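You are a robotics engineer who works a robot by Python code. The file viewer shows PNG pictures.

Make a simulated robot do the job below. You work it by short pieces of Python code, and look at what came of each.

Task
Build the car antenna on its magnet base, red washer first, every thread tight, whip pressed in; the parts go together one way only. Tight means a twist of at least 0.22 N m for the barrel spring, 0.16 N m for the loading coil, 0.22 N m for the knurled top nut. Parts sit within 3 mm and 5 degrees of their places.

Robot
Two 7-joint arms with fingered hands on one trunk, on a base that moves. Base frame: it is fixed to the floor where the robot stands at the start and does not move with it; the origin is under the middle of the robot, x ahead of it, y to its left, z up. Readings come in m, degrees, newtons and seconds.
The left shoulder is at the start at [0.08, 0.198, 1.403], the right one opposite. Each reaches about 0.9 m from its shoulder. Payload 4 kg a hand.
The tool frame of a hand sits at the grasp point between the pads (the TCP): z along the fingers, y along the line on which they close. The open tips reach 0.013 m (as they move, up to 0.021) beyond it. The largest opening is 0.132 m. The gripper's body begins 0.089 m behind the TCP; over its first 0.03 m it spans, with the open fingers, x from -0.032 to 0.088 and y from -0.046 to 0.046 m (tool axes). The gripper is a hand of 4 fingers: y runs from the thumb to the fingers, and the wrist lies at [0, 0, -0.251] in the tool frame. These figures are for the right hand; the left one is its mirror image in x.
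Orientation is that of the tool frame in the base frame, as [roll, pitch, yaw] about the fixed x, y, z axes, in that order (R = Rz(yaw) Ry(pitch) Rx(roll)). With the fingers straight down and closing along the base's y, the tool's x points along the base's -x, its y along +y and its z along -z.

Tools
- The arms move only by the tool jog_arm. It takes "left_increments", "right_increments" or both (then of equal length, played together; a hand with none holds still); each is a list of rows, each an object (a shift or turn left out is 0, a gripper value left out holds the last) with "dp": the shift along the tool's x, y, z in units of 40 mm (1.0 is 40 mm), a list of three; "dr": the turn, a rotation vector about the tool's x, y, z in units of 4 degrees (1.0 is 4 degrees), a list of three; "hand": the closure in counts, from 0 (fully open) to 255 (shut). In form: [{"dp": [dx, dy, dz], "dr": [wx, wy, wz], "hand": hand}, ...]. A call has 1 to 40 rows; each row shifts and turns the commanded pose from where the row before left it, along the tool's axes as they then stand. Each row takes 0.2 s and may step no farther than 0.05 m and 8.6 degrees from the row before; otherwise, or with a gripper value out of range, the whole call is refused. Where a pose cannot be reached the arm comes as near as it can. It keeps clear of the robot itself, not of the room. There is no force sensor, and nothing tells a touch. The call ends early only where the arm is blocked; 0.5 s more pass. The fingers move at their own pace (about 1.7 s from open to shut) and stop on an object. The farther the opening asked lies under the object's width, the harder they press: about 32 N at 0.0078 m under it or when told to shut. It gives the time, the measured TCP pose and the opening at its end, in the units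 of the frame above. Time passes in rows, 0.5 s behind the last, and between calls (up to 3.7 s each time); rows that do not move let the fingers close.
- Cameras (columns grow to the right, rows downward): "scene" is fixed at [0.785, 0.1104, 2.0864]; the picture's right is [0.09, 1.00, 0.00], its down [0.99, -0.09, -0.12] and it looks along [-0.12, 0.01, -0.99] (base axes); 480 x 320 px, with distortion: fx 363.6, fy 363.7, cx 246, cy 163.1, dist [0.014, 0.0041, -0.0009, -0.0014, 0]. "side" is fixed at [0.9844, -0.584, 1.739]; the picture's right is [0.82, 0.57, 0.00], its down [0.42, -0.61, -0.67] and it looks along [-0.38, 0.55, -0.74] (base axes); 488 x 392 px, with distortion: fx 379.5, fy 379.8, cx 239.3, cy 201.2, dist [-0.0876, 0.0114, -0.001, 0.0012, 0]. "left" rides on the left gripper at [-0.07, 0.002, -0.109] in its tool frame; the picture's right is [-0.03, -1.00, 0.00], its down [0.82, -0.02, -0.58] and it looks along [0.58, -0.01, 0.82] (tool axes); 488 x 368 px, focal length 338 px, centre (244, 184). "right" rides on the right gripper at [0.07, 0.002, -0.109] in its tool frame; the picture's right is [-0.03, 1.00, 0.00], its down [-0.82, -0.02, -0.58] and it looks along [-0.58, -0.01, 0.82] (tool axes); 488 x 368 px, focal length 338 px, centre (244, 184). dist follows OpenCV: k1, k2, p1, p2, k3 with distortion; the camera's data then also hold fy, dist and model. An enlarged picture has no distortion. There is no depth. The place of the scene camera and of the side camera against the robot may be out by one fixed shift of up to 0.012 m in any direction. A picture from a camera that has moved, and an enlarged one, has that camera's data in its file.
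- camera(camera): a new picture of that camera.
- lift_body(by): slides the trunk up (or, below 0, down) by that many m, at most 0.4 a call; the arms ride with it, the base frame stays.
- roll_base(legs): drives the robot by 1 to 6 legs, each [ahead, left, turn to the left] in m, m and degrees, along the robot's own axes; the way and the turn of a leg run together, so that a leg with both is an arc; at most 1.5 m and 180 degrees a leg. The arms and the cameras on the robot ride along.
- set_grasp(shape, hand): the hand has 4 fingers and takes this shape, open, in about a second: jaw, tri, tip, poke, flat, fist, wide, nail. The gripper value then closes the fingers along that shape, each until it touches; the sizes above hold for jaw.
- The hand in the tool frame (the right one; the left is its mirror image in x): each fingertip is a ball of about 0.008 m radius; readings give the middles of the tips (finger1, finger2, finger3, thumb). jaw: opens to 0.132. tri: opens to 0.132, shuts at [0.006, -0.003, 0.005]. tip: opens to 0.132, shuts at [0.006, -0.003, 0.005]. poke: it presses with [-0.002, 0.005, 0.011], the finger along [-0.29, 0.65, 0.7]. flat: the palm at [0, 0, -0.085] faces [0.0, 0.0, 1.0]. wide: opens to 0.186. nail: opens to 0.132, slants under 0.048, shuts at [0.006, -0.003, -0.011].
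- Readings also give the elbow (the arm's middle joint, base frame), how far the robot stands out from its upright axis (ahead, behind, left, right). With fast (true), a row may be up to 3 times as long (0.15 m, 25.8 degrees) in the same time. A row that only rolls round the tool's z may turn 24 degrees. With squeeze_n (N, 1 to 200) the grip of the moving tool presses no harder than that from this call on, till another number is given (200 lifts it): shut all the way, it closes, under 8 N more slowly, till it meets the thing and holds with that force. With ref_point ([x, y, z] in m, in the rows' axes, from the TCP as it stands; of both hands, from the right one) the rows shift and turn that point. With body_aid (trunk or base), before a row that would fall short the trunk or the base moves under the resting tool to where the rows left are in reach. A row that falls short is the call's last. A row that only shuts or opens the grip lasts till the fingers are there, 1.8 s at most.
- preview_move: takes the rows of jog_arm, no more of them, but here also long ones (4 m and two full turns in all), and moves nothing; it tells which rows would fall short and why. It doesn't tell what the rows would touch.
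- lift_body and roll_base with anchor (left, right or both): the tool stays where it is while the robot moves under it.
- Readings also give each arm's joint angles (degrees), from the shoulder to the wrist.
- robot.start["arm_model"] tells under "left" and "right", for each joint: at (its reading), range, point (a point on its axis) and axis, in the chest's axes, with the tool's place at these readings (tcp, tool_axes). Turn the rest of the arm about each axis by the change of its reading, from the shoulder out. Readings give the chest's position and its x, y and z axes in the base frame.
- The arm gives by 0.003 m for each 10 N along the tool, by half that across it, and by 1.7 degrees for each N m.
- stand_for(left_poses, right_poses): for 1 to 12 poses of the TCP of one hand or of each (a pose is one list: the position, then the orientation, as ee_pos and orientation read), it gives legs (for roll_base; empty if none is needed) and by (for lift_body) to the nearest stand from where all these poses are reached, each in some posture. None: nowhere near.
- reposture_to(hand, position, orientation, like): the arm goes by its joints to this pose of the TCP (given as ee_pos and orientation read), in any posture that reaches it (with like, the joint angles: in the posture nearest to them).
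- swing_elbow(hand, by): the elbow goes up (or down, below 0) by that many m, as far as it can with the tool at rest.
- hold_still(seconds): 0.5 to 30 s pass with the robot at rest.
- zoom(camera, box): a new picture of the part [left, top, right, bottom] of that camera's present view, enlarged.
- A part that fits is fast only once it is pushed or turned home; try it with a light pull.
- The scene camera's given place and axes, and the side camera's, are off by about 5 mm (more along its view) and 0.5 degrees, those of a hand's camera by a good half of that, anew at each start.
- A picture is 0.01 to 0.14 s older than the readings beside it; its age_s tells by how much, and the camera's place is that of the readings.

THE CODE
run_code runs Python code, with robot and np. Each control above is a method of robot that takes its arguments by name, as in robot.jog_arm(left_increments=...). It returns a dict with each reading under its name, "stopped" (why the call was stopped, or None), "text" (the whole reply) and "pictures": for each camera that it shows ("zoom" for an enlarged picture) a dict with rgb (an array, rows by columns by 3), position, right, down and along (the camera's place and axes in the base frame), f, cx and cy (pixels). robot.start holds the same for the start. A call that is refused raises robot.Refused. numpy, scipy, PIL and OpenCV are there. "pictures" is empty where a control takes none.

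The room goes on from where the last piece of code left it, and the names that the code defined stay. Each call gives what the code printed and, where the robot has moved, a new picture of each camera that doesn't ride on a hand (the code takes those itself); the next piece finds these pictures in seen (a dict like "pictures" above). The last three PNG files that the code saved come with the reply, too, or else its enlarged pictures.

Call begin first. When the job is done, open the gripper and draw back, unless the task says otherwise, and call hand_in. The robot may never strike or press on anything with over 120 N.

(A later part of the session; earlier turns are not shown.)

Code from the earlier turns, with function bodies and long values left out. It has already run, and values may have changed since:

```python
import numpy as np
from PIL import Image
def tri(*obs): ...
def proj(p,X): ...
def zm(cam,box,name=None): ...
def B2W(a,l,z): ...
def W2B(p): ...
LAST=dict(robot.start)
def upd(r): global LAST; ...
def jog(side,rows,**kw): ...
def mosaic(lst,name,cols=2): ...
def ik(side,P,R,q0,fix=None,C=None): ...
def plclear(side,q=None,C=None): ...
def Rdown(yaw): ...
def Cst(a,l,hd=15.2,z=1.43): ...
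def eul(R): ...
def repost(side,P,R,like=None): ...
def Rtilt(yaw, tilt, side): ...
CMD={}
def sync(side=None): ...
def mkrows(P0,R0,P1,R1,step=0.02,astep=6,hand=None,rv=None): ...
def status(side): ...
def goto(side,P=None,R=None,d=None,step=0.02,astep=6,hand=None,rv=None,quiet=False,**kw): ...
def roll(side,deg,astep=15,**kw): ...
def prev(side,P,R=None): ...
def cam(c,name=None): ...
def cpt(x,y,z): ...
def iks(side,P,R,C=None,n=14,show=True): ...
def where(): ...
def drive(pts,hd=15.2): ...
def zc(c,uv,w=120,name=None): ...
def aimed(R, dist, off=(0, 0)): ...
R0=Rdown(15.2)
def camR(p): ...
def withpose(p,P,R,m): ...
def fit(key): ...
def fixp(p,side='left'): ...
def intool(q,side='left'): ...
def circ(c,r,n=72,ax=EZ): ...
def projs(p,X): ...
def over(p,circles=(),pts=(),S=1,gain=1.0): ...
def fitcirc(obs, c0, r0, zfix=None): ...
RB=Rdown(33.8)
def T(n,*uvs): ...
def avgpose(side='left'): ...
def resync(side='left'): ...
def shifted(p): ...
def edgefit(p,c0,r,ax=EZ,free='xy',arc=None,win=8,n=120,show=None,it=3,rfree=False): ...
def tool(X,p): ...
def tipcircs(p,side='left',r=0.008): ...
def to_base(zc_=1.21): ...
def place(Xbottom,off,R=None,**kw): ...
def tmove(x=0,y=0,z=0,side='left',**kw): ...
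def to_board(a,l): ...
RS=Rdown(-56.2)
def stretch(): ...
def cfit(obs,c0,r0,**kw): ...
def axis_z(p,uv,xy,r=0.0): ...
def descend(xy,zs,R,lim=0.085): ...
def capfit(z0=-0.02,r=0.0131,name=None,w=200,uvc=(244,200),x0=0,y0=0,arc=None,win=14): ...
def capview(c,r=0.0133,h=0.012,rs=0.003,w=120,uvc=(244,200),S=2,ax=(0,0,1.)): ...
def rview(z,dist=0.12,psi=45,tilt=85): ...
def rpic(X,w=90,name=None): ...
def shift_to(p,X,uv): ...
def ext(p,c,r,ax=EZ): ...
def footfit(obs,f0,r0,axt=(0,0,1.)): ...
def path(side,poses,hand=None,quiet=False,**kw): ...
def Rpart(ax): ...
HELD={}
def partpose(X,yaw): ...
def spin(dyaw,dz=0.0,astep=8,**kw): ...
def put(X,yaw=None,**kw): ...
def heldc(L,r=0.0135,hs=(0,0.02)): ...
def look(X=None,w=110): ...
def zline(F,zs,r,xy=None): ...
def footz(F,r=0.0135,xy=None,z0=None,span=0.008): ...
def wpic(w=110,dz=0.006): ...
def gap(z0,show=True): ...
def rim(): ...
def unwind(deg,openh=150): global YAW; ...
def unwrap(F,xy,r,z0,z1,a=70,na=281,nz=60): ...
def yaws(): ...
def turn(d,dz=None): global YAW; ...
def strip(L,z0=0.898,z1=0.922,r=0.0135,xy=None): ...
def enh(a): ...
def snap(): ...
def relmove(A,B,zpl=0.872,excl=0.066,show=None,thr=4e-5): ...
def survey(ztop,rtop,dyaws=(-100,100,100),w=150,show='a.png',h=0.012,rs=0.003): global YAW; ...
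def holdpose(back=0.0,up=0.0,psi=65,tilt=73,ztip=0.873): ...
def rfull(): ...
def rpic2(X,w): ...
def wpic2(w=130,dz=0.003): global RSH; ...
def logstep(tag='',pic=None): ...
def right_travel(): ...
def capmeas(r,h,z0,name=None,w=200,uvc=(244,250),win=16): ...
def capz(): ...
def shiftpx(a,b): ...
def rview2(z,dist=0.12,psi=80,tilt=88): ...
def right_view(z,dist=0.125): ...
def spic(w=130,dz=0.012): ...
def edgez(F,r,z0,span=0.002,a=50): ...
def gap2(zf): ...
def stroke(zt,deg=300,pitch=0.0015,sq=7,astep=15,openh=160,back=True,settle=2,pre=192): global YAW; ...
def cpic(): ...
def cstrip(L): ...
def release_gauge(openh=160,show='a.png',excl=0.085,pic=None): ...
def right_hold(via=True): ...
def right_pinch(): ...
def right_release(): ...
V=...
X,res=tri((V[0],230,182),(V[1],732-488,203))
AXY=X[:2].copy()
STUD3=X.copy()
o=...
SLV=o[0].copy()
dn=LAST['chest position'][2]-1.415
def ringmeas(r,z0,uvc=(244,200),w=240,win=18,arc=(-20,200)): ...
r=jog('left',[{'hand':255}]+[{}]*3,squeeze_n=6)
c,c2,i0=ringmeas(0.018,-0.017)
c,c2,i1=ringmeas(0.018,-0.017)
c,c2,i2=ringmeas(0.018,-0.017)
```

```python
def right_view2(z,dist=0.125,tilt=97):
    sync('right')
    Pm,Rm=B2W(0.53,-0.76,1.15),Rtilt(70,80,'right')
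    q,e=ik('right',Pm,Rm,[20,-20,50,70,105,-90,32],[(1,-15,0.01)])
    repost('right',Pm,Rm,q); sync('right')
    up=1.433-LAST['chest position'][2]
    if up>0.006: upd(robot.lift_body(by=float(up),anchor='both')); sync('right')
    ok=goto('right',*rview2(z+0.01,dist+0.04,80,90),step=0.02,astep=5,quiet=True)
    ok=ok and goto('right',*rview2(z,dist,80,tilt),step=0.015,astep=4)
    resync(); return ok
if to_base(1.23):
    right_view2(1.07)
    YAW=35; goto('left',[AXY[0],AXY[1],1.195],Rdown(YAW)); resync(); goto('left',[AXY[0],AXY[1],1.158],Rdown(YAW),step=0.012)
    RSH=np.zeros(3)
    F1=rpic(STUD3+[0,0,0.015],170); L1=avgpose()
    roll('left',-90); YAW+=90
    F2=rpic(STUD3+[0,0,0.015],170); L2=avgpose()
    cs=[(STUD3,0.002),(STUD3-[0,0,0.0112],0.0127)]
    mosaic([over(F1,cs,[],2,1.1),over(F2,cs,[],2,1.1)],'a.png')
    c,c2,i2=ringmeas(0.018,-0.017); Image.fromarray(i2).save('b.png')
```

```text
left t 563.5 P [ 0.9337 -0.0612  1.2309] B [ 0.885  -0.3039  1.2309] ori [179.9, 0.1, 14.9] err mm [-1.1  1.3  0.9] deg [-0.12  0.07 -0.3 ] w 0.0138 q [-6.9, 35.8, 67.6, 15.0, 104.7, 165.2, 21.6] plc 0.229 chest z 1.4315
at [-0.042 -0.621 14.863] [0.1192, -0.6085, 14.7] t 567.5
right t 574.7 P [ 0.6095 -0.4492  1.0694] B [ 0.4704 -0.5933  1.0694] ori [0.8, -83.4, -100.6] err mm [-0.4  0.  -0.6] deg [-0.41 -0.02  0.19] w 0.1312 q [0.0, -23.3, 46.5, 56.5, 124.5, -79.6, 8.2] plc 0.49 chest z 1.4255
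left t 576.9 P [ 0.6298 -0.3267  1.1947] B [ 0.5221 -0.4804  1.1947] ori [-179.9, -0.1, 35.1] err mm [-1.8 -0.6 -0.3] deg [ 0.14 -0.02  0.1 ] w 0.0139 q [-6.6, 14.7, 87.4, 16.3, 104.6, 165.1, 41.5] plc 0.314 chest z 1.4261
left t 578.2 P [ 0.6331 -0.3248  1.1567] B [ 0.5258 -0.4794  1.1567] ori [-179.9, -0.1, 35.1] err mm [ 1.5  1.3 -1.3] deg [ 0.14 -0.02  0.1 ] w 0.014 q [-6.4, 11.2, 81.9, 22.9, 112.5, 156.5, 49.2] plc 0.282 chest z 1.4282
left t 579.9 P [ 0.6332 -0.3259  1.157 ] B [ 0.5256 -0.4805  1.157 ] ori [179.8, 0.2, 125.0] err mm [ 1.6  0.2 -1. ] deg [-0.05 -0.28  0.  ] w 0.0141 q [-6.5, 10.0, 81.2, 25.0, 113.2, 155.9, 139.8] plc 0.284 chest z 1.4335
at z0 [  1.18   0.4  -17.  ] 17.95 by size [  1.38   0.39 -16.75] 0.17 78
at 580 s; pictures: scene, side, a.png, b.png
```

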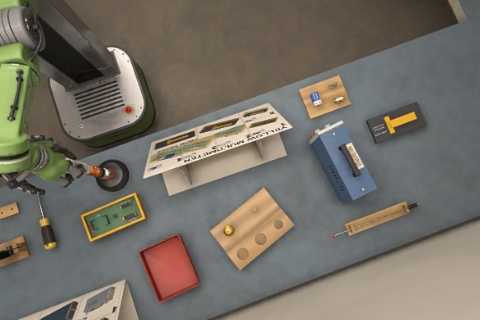

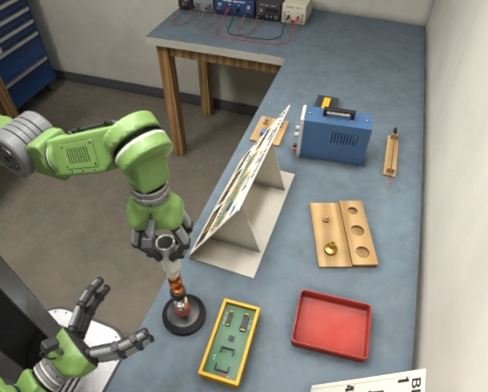

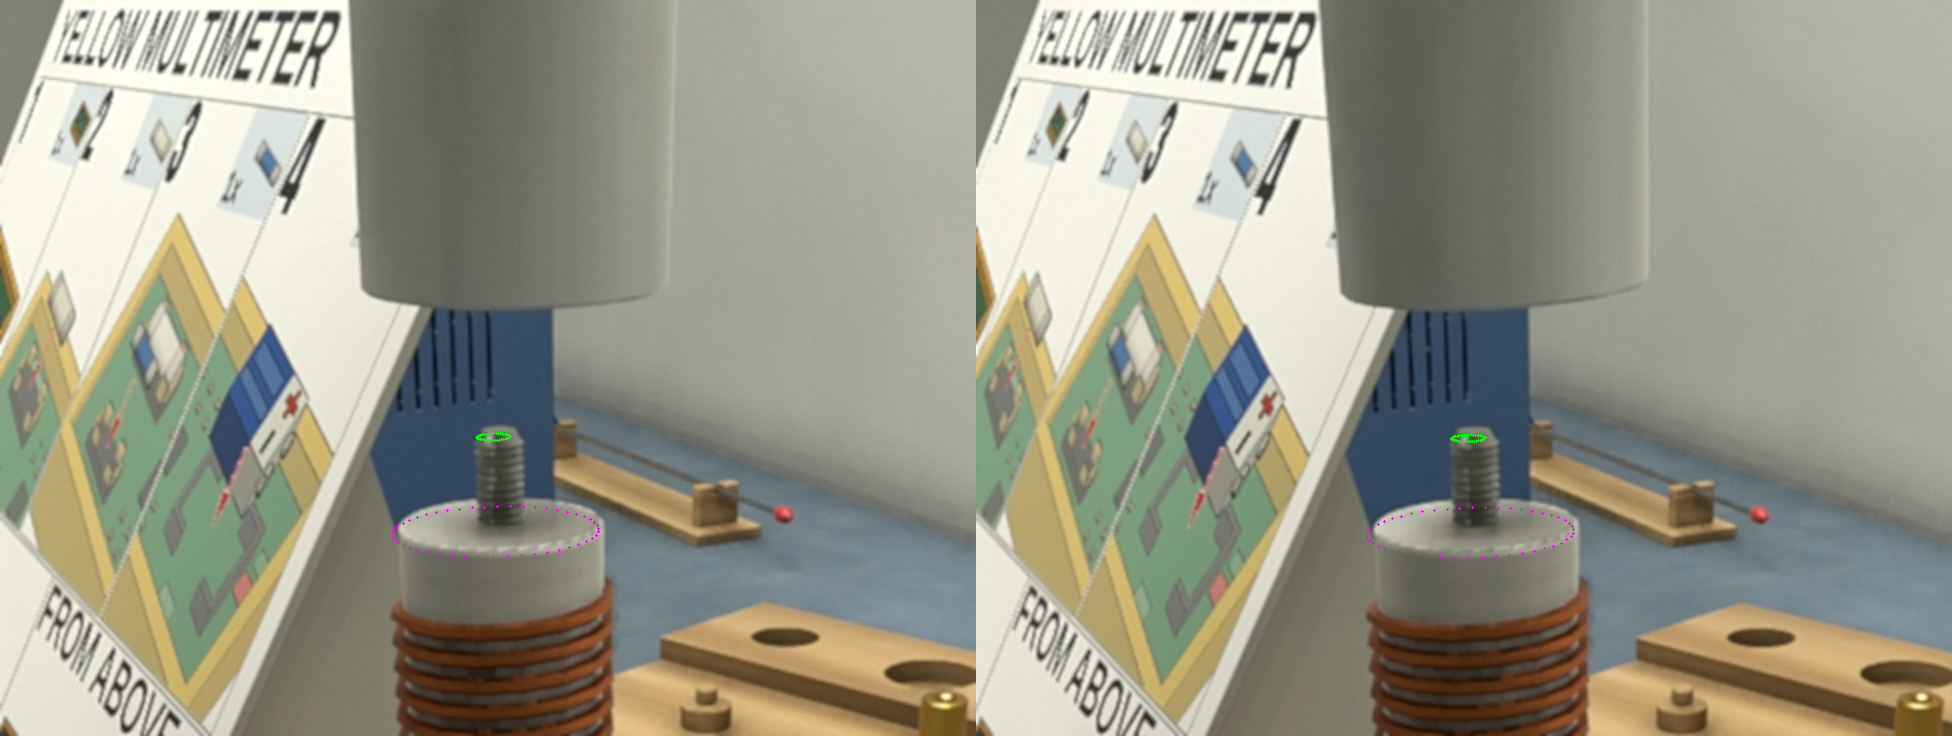

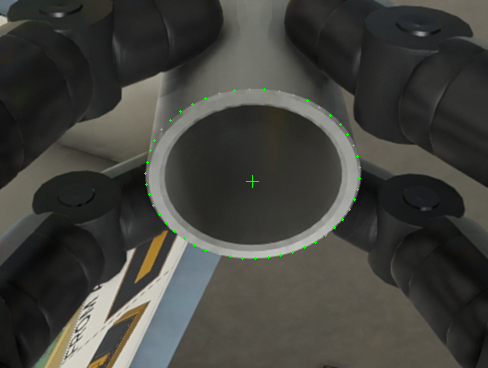

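```python
RSH=RSH+shift_to(F1,STUD3,(499/2,431/2)); print('RSH',RSH*1000)
F1['position']=F1['position']+RSH; F2['position']=F2['position']+RSH
ft,e=footfit([(F1,L1,(361/2,670/2,309/2)),(F2,L2,(365/2,672/2,309/2))],[0.0,0.001,0.062],0.018); print(ft*1000,e)
HELD.update(foot=ft[:3].copy(),ax=ft[:3]-np.array([0.0008,0.0004,-0.017])); print(np.degrees(HELD['ax'][:2]/HELD['ax'][2]))
CTOP=STUD3-[0,0,0.0112]
resync(); put(CTOP+[0,0,0.005],125,step=0.006,astep=8)
F1=rpic(CTOP+[0,0,0.01],150); L1=avgpose()
spin(-90)
F2=rpic(CTOP+[0,0,0.01],150); L2=avgpose()
mosaic([over(F,heldc(L,0.018,(0,0.03))+[(CTOP,0.0127)],[],2,1.1) for F,L in[(F1,L1),(F2,L2)]],'a.png')
for L in(L1,L2): print((L[0]+L[1]@HELD['foot']-CTOP)*1000)
```

```text
RSH [-0.8022  0.0296 -0.5476]
[-0.3534  1.0729 60.8141 17.8828] [ 0.2 -0.3  1.2 -0.3  0.1 -1.2]
[-0.8493  0.4954]
left t 581.2 P [ 0.6316 -0.3261  1.1372] B [ 0.524  -0.4803  1.1372] ori [-179.4, -1.0, 124.9] err mm [0.1 0.8 3.1] deg [ 0.06  0.17 -0.09] w 0.0137 q [-6.9, 9.8, 79.4, 24.4, 115.7, 152.0, 143.1] plc 0.27 chest z 1.4335
left t 585.1 P [ 0.6314 -0.3248  1.1362] B [ 0.5242 -0.479   1.1362] ori [-179.2, -0.6, 35.0] err mm [0.5 1.2 2.1] deg [0.11 0.38 0.01] w 0.0144 q [-6.7, 8.0, 87.1, 15.4, 123.0, 142.6, 60.7] plc 0.267 chest z 1.431
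[0.8744 0.5134 7.5201]
[0.4636 0.7694 6.7538]
at 585 s; pictures: scene, side, a.png
```

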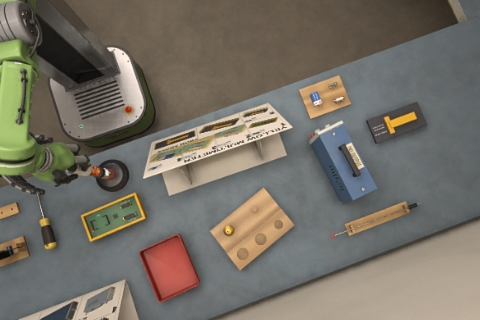

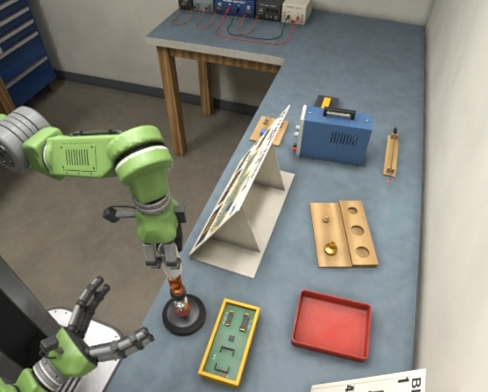

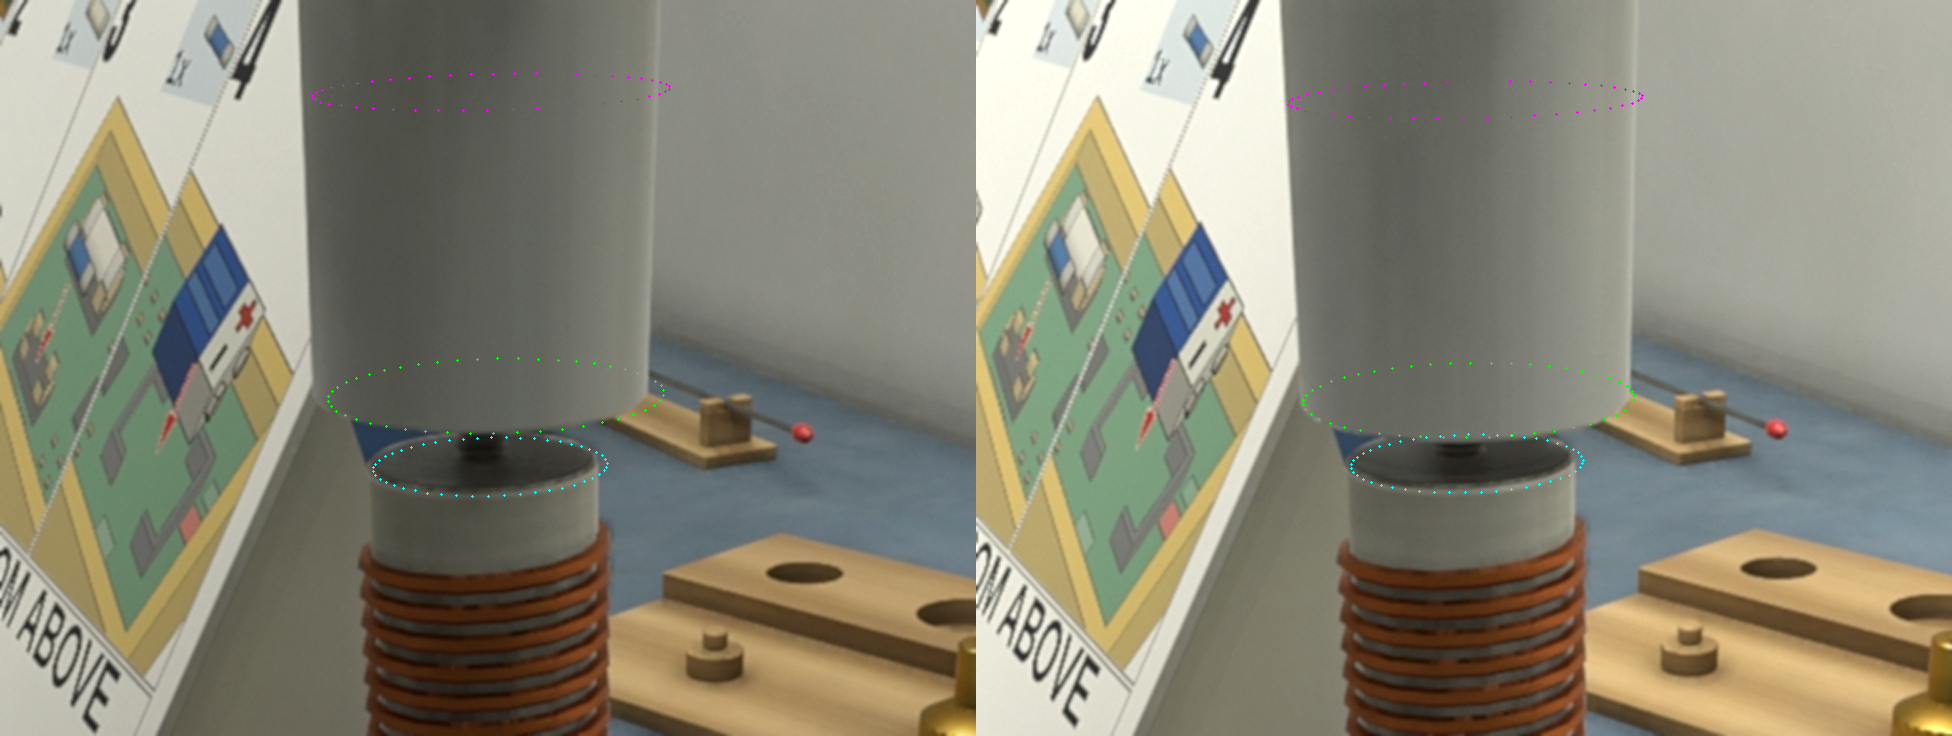

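```python
put(HELD['X']+[-0.0002,-0.0005,0],quiet=True)
ims=[]
for dz in [-0.010,-0.010,-0.02]:
    upd(robot.lift_body(by=dz)); resync(); sync('right'); L=CMD['left']; Xf=L[0]+L[1]@HELD['foot']
    print('foot by arm',np.round((Xf-CTOP)*1000,1)); c,c2,i2=ringmeas(0.018,-0.017)
    F=rpic(np.array([AXY[0],AXY[1],Xf[2]]),150); ims+=[F['rgb'],i2]
    if abs(c2[2]+0.017)>0.004 and abs(c[0]-0.0012)>0.002: print('slip?'); break
mosaic(ims[0::2]+ims[1::2],'a.png',3)
```

```text
foot by arm [-0.1  0.5 -3. ]
at z0 [  0.98   0.76 -17.  ] 17.98 by size [  1.06   0.76 -16.89] 0.25 78
foot by arm [ -0.1   1.3 -13.7]
at z0 [  1.03   0.55 -17.  ] 17.99 by size [  1.08   0.55 -16.93] 0.3 78
foot by arm [ -0.3  -0.7 -34.3]
at z0 [  0.99   0.7  -17.  ] 18.02 by size [  0.91   0.7  -17.1 ] 0.2 78
at 589 s; pictures: scene, side, a.png
```

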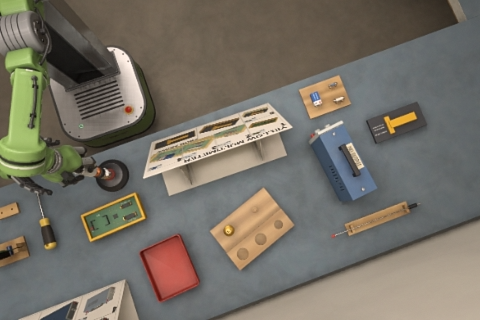

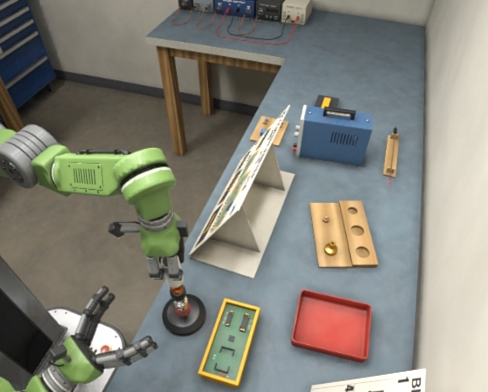

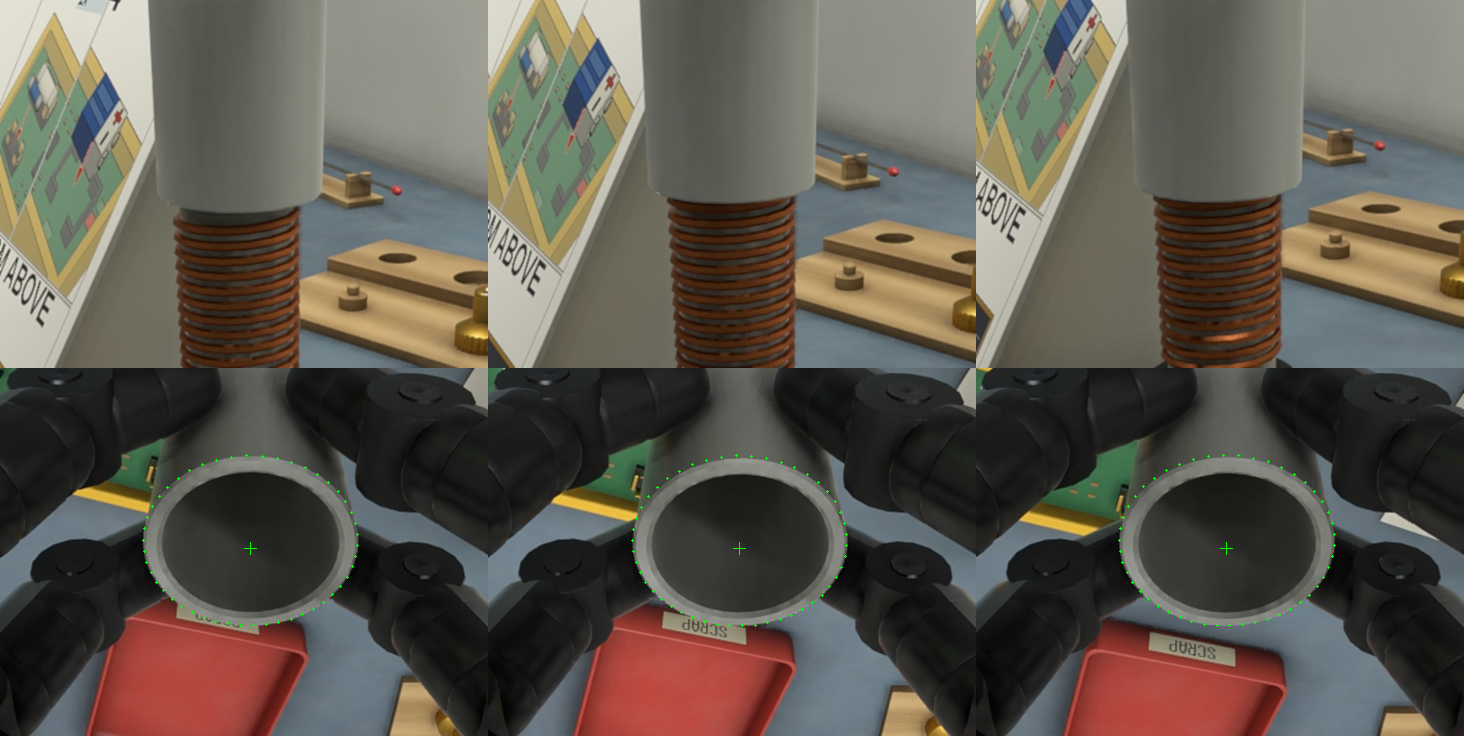

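```python
ims=[]
for dz in [-0.022,-0.018]:
    upd(robot.lift_body(by=dz)); resync(); sync('right'); L=CMD['left']; Xf=L[0]+L[1]@HELD['foot']
    print('foot by arm',np.round((Xf-CTOP)*1000,1)); c,c2,i2=ringmeas(0.018,-0.017)
    F=rpic(np.array([AXY[0],AXY[1],Xf[2]]),150); ims+=[F['rgb'],i2]
    if abs(c2[2]+0.017)>0.004 and abs(c[0]-0.0012)>0.002: print('slip?'); break
mosaic(ims[0::2]+ims[1::2],'a.png',2); status('right')
```

```text
foot by arm [ -1.1   1.1 -55.2]
at z0 [  0.83   0.81 -17.  ] 18.03 by size [  0.73   0.82 -17.14] 0.54 78
foot by arm [ -0.7   0.2 -73.3]
at z0 [ -0.74   0.85 -17.  ] 17.78 by size [  0.1    0.82 -15.88] 2.73 78
right t 590.5 P [ 0.6085 -0.4488  0.9936] B [ 0.4695 -0.5926  0.9936] ori [0.7, -83.4, -100.4] err mm [0. 0. 0.] deg [0. 0. 0.] w 0.1312 q [0.0, -22.0, 44.1, 57.3, 124.5, -79.6, 7.9] plc 0.508 chest z 1.3534
at 590 s; pictures: scene, side, a.png
```

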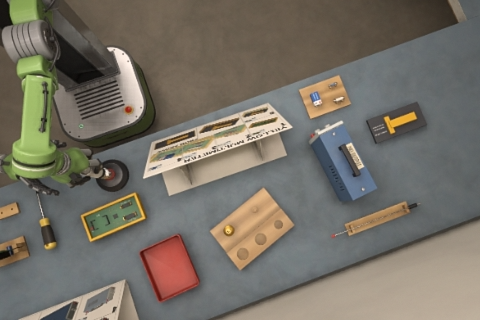

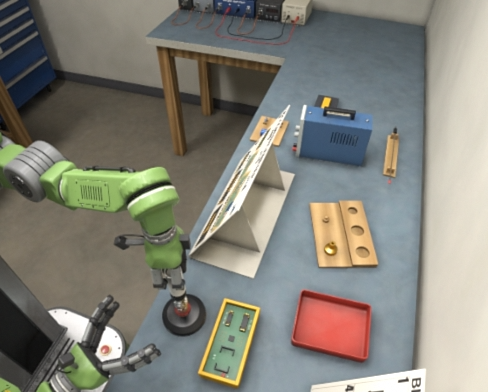

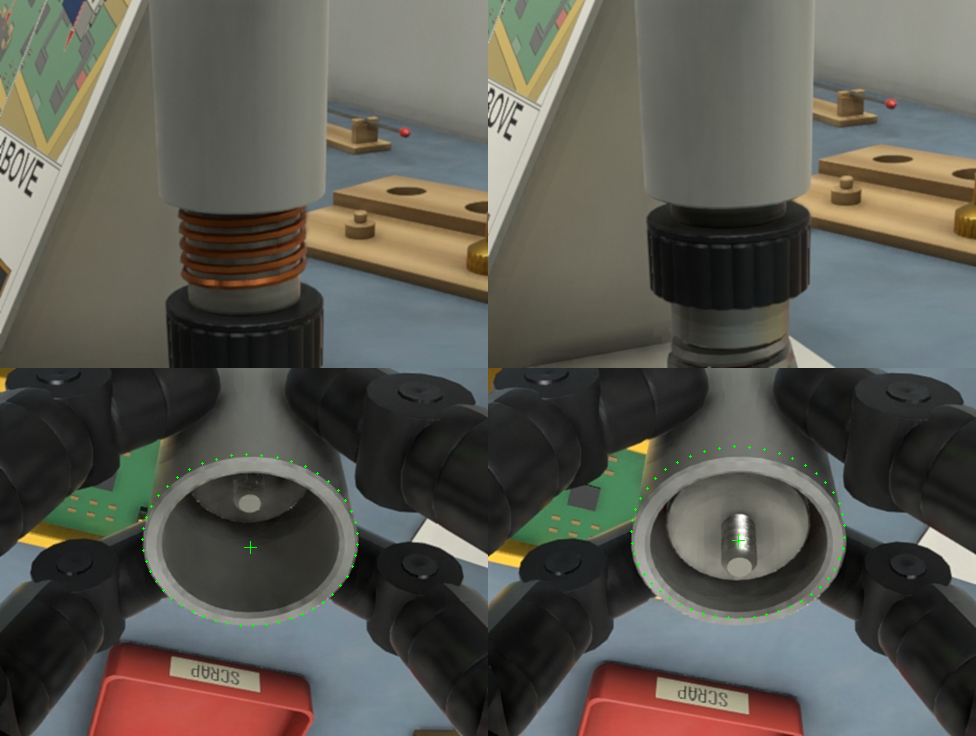

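```python
upd(robot.lift_body(by=-0.004)); resync(); sync('right')
Fa=rpic(np.array([AXY[0],AXY[1],0.99]),110)
jog('left',[{'hand':150}]); jog('left',[{}])
Fb=rpic(np.array([AXY[0],AXY[1],0.99]),110)
upd(robot.lift_body(by=0.075)); resync(); sync('right')
YAW=HELD['yaw']; goto('left',[AXY[0],AXY[1],1.11],Rdown(YAW),step=0.008)
Fc=rpic(CTOP,110)
V=survey(1.079,0.002,dyaws=(60,-110),w=140)
mosaic([Fa['rgb'],Fb['rgb'],Fc['rgb']]+[over(v,[(STUD3,0.002),(CTOP,0.018)],[],1,1.0) for v in V],'a.png',3)
```

```text
left t 596.3 P [ 0.631  -0.3276  1.1118] B [ 0.523  -0.4816  1.1118] ori [179.7, 0.1, 35.0] err mm [-0.6 -1.5  1.8] deg [-0.3  -0.09  0.  ] w 0.0535 q [-6.5, 6.8, 83.4, 19.7, 124.8, 142.0, 61.3] plc 0.249 chest z 1.4228
at 599 s; pictures: scene, side, a.png
```

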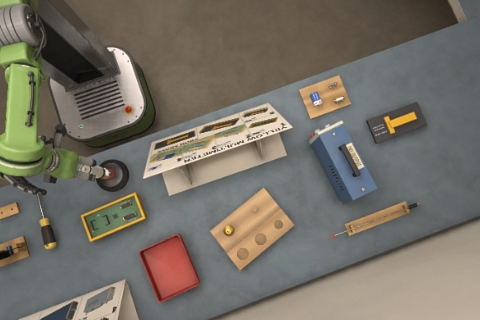

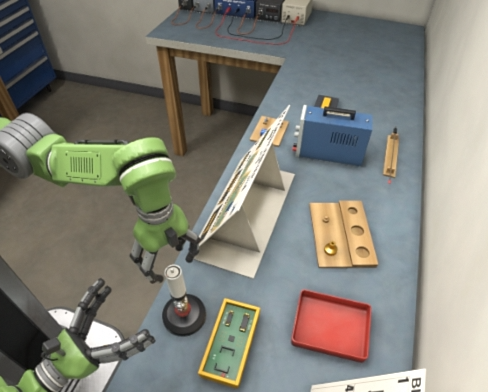

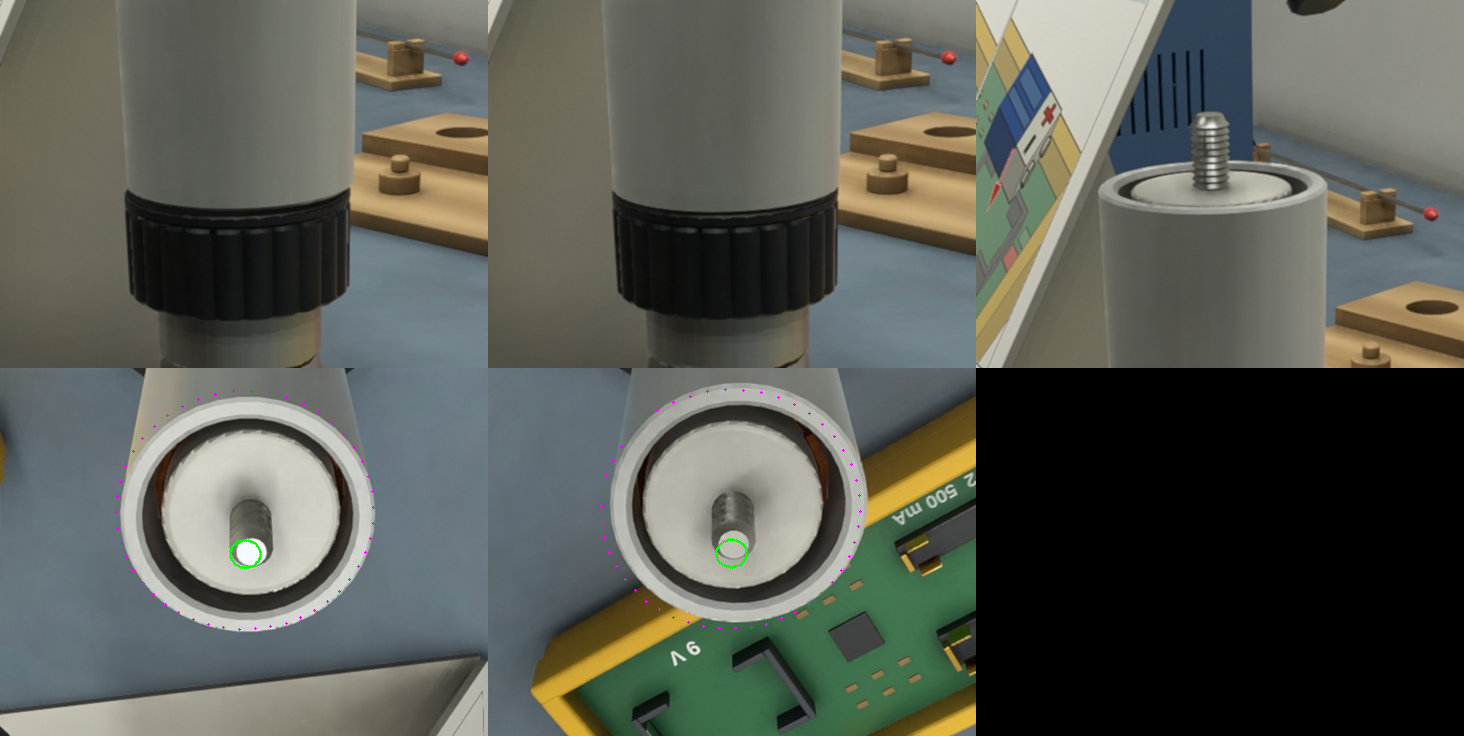

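```python
X,res=tri((V[0],250,553-368),(V[1],734-488,545-368)); print('coil stud top',X,res,W2B(X)); AXY=X[:2].copy(); STUD3=X.copy()
resync(); goto('left',[AXY[0],AXY[1],1.16],R0,step=0.02); YAW=15.2
sync('right'); goto('right',B2W(0.50,-0.72,1.11),Rtilt(70,80,'right'),step=0.02); right_travel()
NUT=np.array([0.8463,0.051,0.908])
if to_board(0.222,-0.55):
    ok=goto('left',[NUT[0],NUT[1],1.2],RB,step=0.03)
    ok=ok and goto('left',[NUT[0],NUT[1],1.0],RB,step=0.03)
    stretch(); ok=ok and descend(NUT,[0.98,0.96],RB,0.11)
    pA=fixp(zc('left',proj(fixp(cam('left')),NUT-[0,0,0.015]),130))
    roll('left',90); pB=fixp(zc('left',proj(fixp(cam('left')),NUT-[0,0,0.015]),130)); stretch()
    cs=[(NUT,0.007),(NUT-[0,0,0.027],0.018)]
    mosaic([over(pA,cs,[],2,1.1),over(pB,cs,[],2,1.1)],'a.png'); zm('side',[315,232,350,262],'b.png')
```

```text
coil stud top [ 0.631  -0.3256  1.0784] [0.0001 0.0001] [ 0.5235 -0.4797  1.0784]
left t 600.6 P [ 0.6304 -0.3251  1.1595] B [ 0.5231 -0.479   1.1595] ori [-179.9, -0.1, 15.5] err mm [-0.6  0.5 -0.5] deg [ 0.12 -0.07  0.3 ] w 0.0535 q [-6.4, 10.9, 86.3, 17.4, 116.1, 152.3, 33.2] plc 0.284 chest z 1.4264
right t 602.5 P [ 0.6708 -0.5643  1.1101] B [ 0.4994 -0.7204  1.1101] ori [-177.1, -80.2, 67.0] err mm [-0.5 -0.6  0.1] deg [ 0.37  0.39 -0.14] w 0.1312 q [17.9, -30.2, 58.7, 68.7, 103.8, -88.6, 36.8] plc 0.584 chest z 1.4264
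[  2. -12.  47. 105.  15. -80. 118.] 3.5339541829047744e-14
right t 604.7 P [ 0.7965 -0.6891  1.2753] B [ 0.588  -0.8738  1.2753] ori [-179.7, -72.0, 5.0] err mm [0. 0. 0.] deg [0. 0. 0.] w 0.1312 q [2.4, -23.2, 69.2, 90.9, 14.0, -76.8, 117.2] plc 0.595 chest z 1.4018
at [ 0.221 -0.55  14.856] [0.3566, -0.4709, 14.8] t 611.0
left t 613.1 P [0.8458 0.0509 1.1985] B [ 0.8296 -0.1726  1.1985] ori [179.9, 0.4, 33.8] err mm [-0.5 -0.1 -1.5] deg [-0.31  0.28  0.  ] w 0.0535 q [19.2, 39.5, 58.3, 17.1, 115.1, 153.8, 24.5] plc 0.239 chest z 1.4279
left t 615.0 P [0.8461 0.0518 0.9992] B [ 0.8301 -0.1719  0.9992] ori [179.9, 0.5, 33.6] err mm [-0.2  0.8 -0.8] deg [-0.36  0.36 -0.2 ] w 0.0535 q [19.1, 31.0, 32.9, 35.1, 137.3, 123.1, 47.0] plc 0.1 chest z 1.426
left t 616.8 P [0.8462 0.0519 0.9991] B [ 0.8302 -0.1718  0.9991] ori [180.0, 0.2, 33.6] err mm [-0.1  0.9 -0.9] deg [-0.11  0.17 -0.2 ] w 0.0535 q [19.1, 29.5, 47.1, 14.4, 144.0, 111.1, 53.6] plc 0.127 chest z 1.4321
left t 620.3 P [0.8451 0.0519 0.9594] B [ 0.8291 -0.1715  0.9594] ori [179.9, 0.2, 33.7] err mm [-1.2  0.9 -0.6] deg [-0.19  0.11 -0.1 ] w 0.0535 q [19.1, 33.3, 44.6, 3.7, 150.1, 98.1, 59.7] plc 0.123 chest z 1.4329
left t 620.3 P [0.8451 0.0519 0.9594] B [ 0.8291 -0.1715  0.9594] ori [179.9, 0.2, 33.7] err mm [-1.2  0.9 -0.6] deg [-0.19  0.11 -0.1 ] w 0.0535 q [19.1, 33.3, 44.6, 3.7, 150.1, 98.1, 59.7] plc 0.123 chest z 1.4329
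left t 621.9 P [0.8444 0.0517 0.9596] B [ 0.8284 -0.1715  0.9596] ori [179.9, -0.2, -56.4] err mm [-1.9  0.7 -0.4] deg [-0.22 -0.03 -0.2 ] w 0.0535 q [19.2, 30.7, 45.4, 10.4, 147.3, 104.6, -33.3] plc 0.106 chest z 1.4179
left t 623.7 P [0.8454 0.0501 0.9588] B [ 0.829  -0.1733  0.9588] ori [179.7, 0.0, -56.0] err mm [-0.9 -0.9 -1.2] deg [-0.17  0.25  0.2 ] w 0.0535 q [19.2, 33.0, 45.1, 3.7, 150.1, 98.3, -30.2] plc 0.121 chest z 1.4314
at 624 s; pictures: scene, side, a.png, b.png
```

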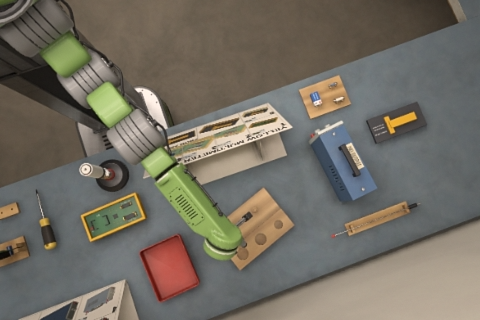

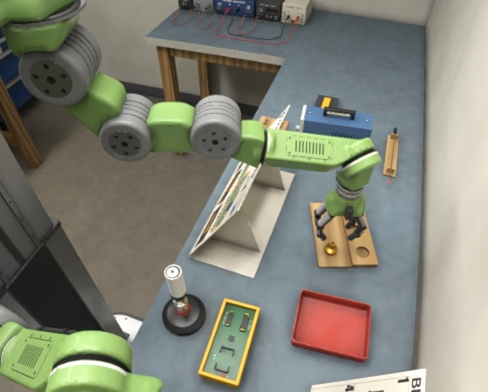

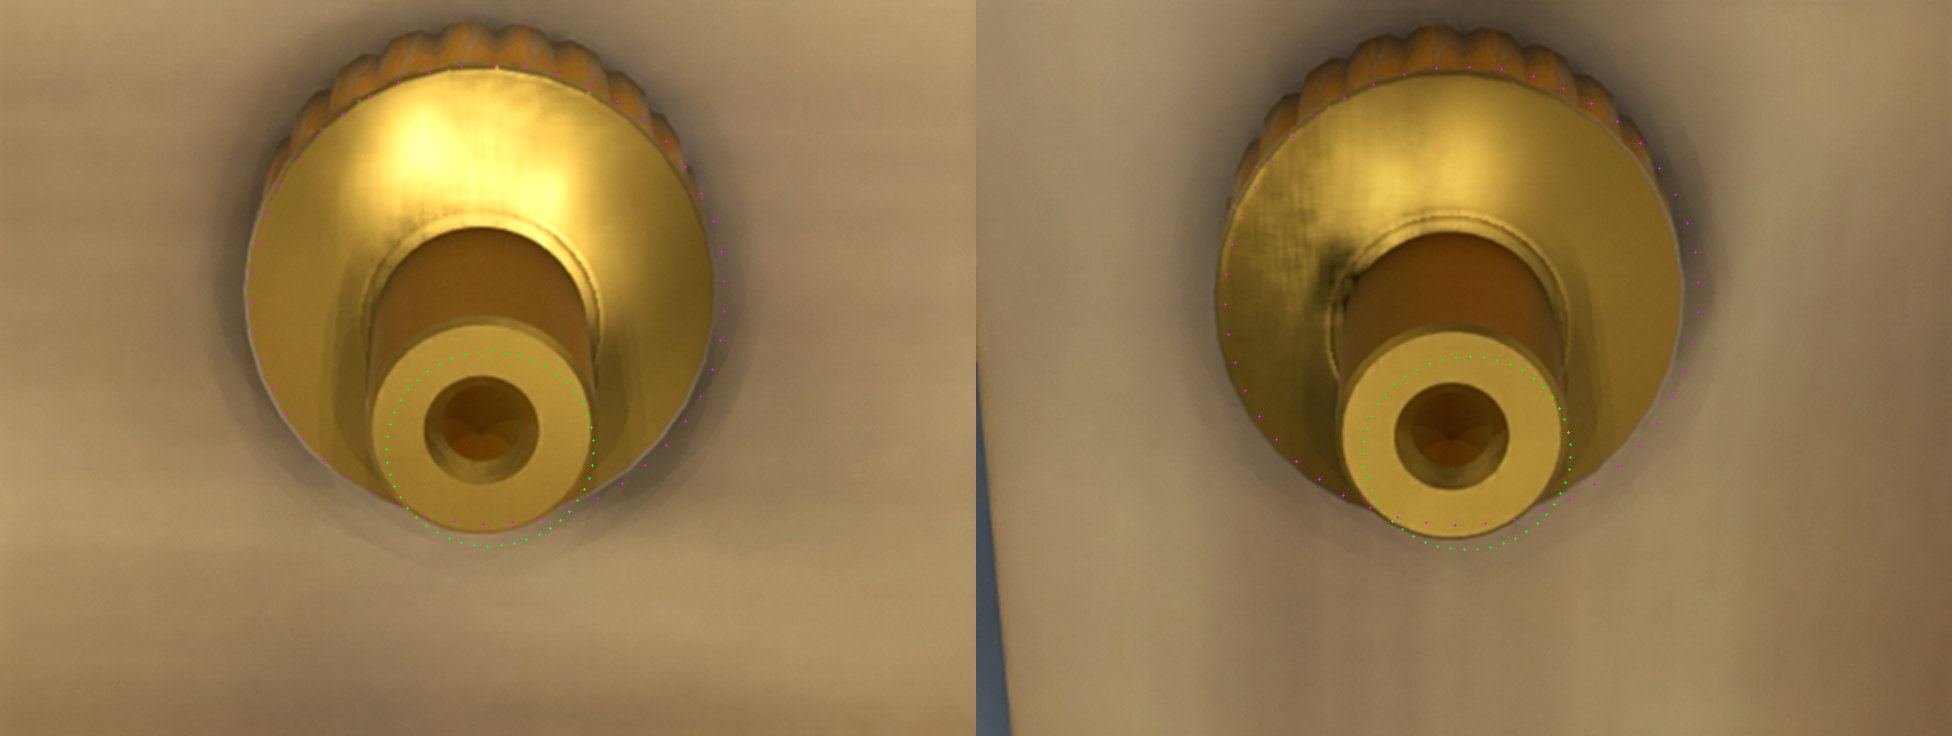

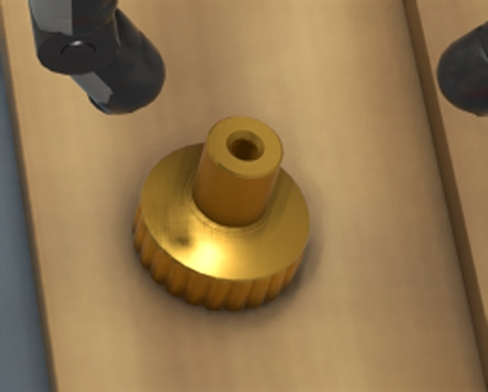

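```python
Xs,res=tri((pA,482/2,429/2),(pB,(1452-976)/2,436/2)); print('top',Xs,res)
fc=fitcirc([(pA,[(244/2,290/2),(714/2,295/2),(480/2,68/2)]),(pB,[((1215-976)/2,295/2),((1684-976)/2,295/2),((1450-976)/2,72/2)])],NUT-[0,0,0.027],0.018); print('rim top',fc)
print('foot',axis_z(pA,(480/2,22/2),Xs[:2],0.018),axis_z(pB,((1445-976)/2,26/2),Xs[:2],0.018))
NUT=Xs.copy()
resync(); goto('left',[NUT[0],NUT[1],0.95],RB,astep=12); stretch()
descend(NUT,[0.93,0.91,0.895],RB,0.095)
p=fixp(zc('left',(244,170),240)); c,r_,e,n=edgefit(p,NUT,0.0076,arc=(-20,200),win=10,rfree=True); print(c,r_,e,tool(c,p)*1000)
Image.fromarray(over(p,[(c,r_),([c[0],c[1],fc[0][2]],0.018)]+tipcircs(p),[c],2,1.3)).save('a.png')
```

```text
top [0.8459 0.0504 0.9051] [0.0004 0.0004]
rim top (array([0.846 , 0.0503, 0.8818, 0.0178]), array([ 0.23, -0.24, -0.5 ,  0.27, -0.22,  0.46]))
foot 0.8722653071616737 0.8697255749110522
left t 625.8 P [0.8457 0.0516 0.951 ] B [ 0.8296 -0.1719  0.951 ] ori [179.8, -0.1, 33.8] err mm [-0.2  1.2  1. ] deg [-0.11 -0.19 -0.  ] w 0.0535 q [19.2, 31.2, 34.3, 24.3, 145.3, 108.8, 54.8] plc 0.084 chest z 1.4208
left t 627.6 P [0.8457 0.0515 0.9507] B [ 0.8296 -0.172   0.9507] ori [179.9, 0.0, 33.6] err mm [-0.2  1.1  0.7] deg [-0.08 -0.06 -0.2 ] w 0.0535 q [19.2, 33.2, 42.1, 6.1, 150.6, 97.4, 59.8] plc 0.114 chest z 1.4328
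left t 631.0 P [0.8475 0.0517 0.9114] B [ 0.8314 -0.1723  0.9114] ori [179.9, -0.1, 33.5] err mm [1.6 1.3 1.4] deg [-0.03 -0.14 -0.3 ] w 0.0535 q [19.2, 38.8, 32.2, 3.4, 154.4, 88.2, 63.6] plc 0.1 chest z 1.4308
left t 633.0 P [0.8463 0.0511 0.8961] B [ 0.8301 -0.1726  0.8961] ori [179.9, -0.1, 33.5] err mm [0.4 0.7 1.1] deg [-0.03 -0.14 -0.3 ] w 0.0535 q [19.1, 40.0, 27.3, 6.6, 154.6, 87.7, 63.8] plc 0.088 chest z 1.4277
left t 633.0 P [0.8463 0.0511 0.8961] B [ 0.8301 -0.1726  0.8961] ori [179.9, -0.1, 33.5] err mm [0.4 0.7 1.1] deg [-0.03 -0.14 -0.3 ] w 0.0535 q [19.1, 40.0, 27.3, 6.6, 154.6, 87.7, 63.8] plc 0.088 chest z 1.4277
[0.8461 0.0495 0.9051] 0.007469032801608226 0.3256431896143606 [-1.536   0.4058 -8.8498]
at 633 s; pictures: scene, side, a.png
```

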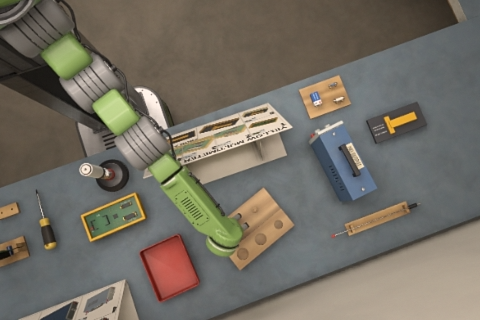

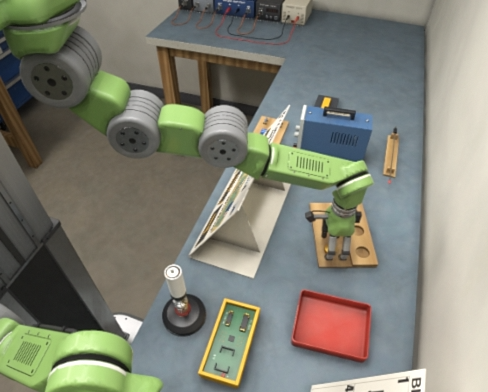

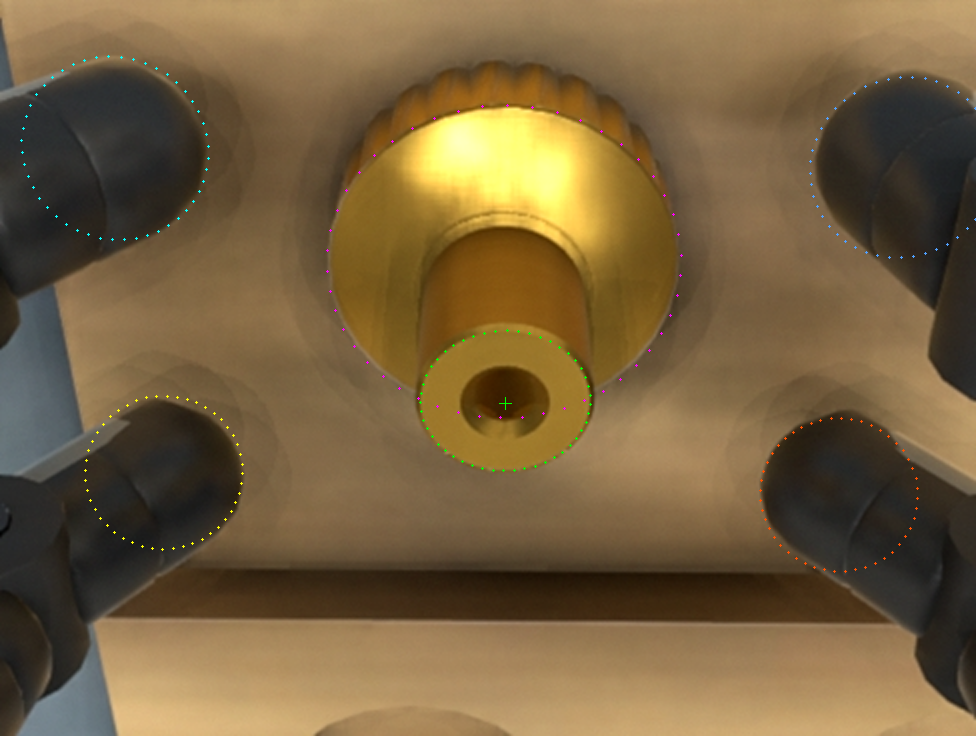

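```python
tmove(-1.3,0.3,12.8,step=0.005)
if plclear('left')<0.07 or LAST['chest position'][2]>1.43: print('note',plclear('left'))
def nutmeas(z0,**kw): return ringmeas(0.0076,z0,uvc=(244,205),w=160,win=14,**kw)
c,c2,i0=nutmeas(avgpose()[0][2]-NUT[2]); j0=cam('left')['rgb']
mosaic([i0,j0,zm('side',[305,220,360,265])['rgb']],'a.png',3)
```

```text
left t 634.1 P [0.8472 0.0512 0.8813] B [ 0.831  -0.1727  0.8813] ori [179.9, 0.0, 33.5] err mm [ 2.2  1.7 -0.9] deg [-0.08 -0.06 -0.3 ] w 0.0535 q [19.1, 40.1, 24.2, 10.2, 154.3, 88.3, 63.6] plc 0.075 chest z 1.4221
at z0 [ -1.86   0.29 -23.97] 7.29 by size [  1.01   0.16 -20.4 ] 0.22 78
at 634 s; pictures: scene, side, a.png
```

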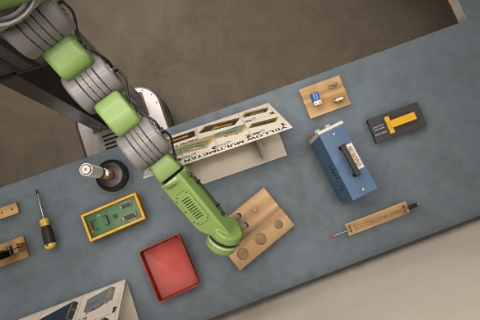

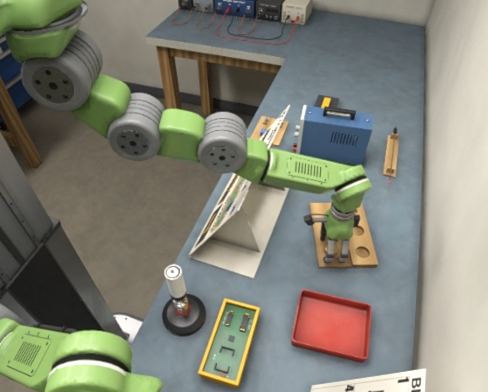

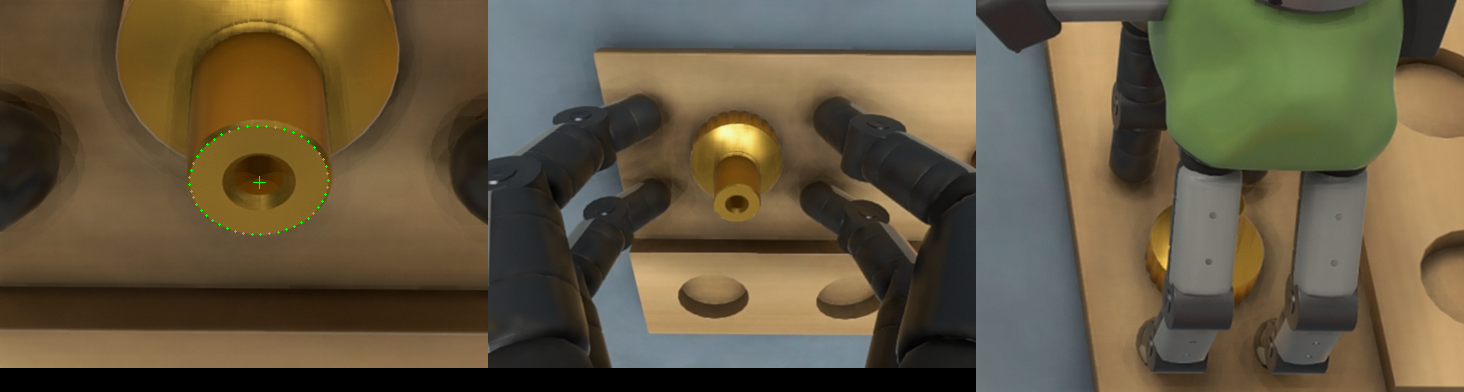

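```python
tmove(-0.9,0.1,-1.0)
jog('left',[{'hand':178}]); r=jog('left',[{'hand':255}]+[{}]*3,squeeze_n=6); print(r['left_width'],r['left_fingertips'])
c,c2,i0=nutmeas(-0.0225); j0=cam('left')['rgb']
up=1.436-LAST['chest position'][2]; upd(robot.lift_body(by=float(up))); resync(); sync('right'); status('left')
c,c2,i1=nutmeas(-0.0225); j1=cam('left')['rgb']
mosaic([i0,j0,i1,j1,zm('side',[305,220,360,265])['rgb']],'a.png',2)
```

```text
left t 634.7 P [0.8454 0.0503 0.8832] B [ 0.829  -0.1731  0.8832] ori [179.9, 0.0, 33.5] err mm [1.1 1.4 0. ] deg [-0.08 -0.06 -0.3 ] w 0.0535 q [19.1, 38.3, 26.0, 11.5, 153.6, 90.0, 62.9] plc 0.07 chest z 1.4188
0.0135 [[-0.0178, 0.0125, 0.0053], [0.0179, 0.0152, 0.0049], [0.0184, -0.0167, 0.0047], [-0.0189, -0.0138, 0.0047]]
at z0 [  0.44  -0.31 -22.5 ] 7.67 by size [ -0.2   -0.28 -23.27] 0.36 78
left t 638.7 P [0.8454 0.0503 0.8939] B [ 0.829  -0.1731  0.8939] ori [179.9, 0.0, 33.5] err mm [0.2 0.3 0.3] deg [ 0.03  0.01 -0.03] w 0.0143 q [19.1, 37.9, 26.3, 12.0, 153.4, 90.5, 62.7] plc 0.077 chest z 1.4271
at z0 [  1.4    0.15 -22.5 ] 7.49 by size [  2.46   0.1  -21.22] 0.46 78
at 639 s; pictures: scene, side, a.png
```

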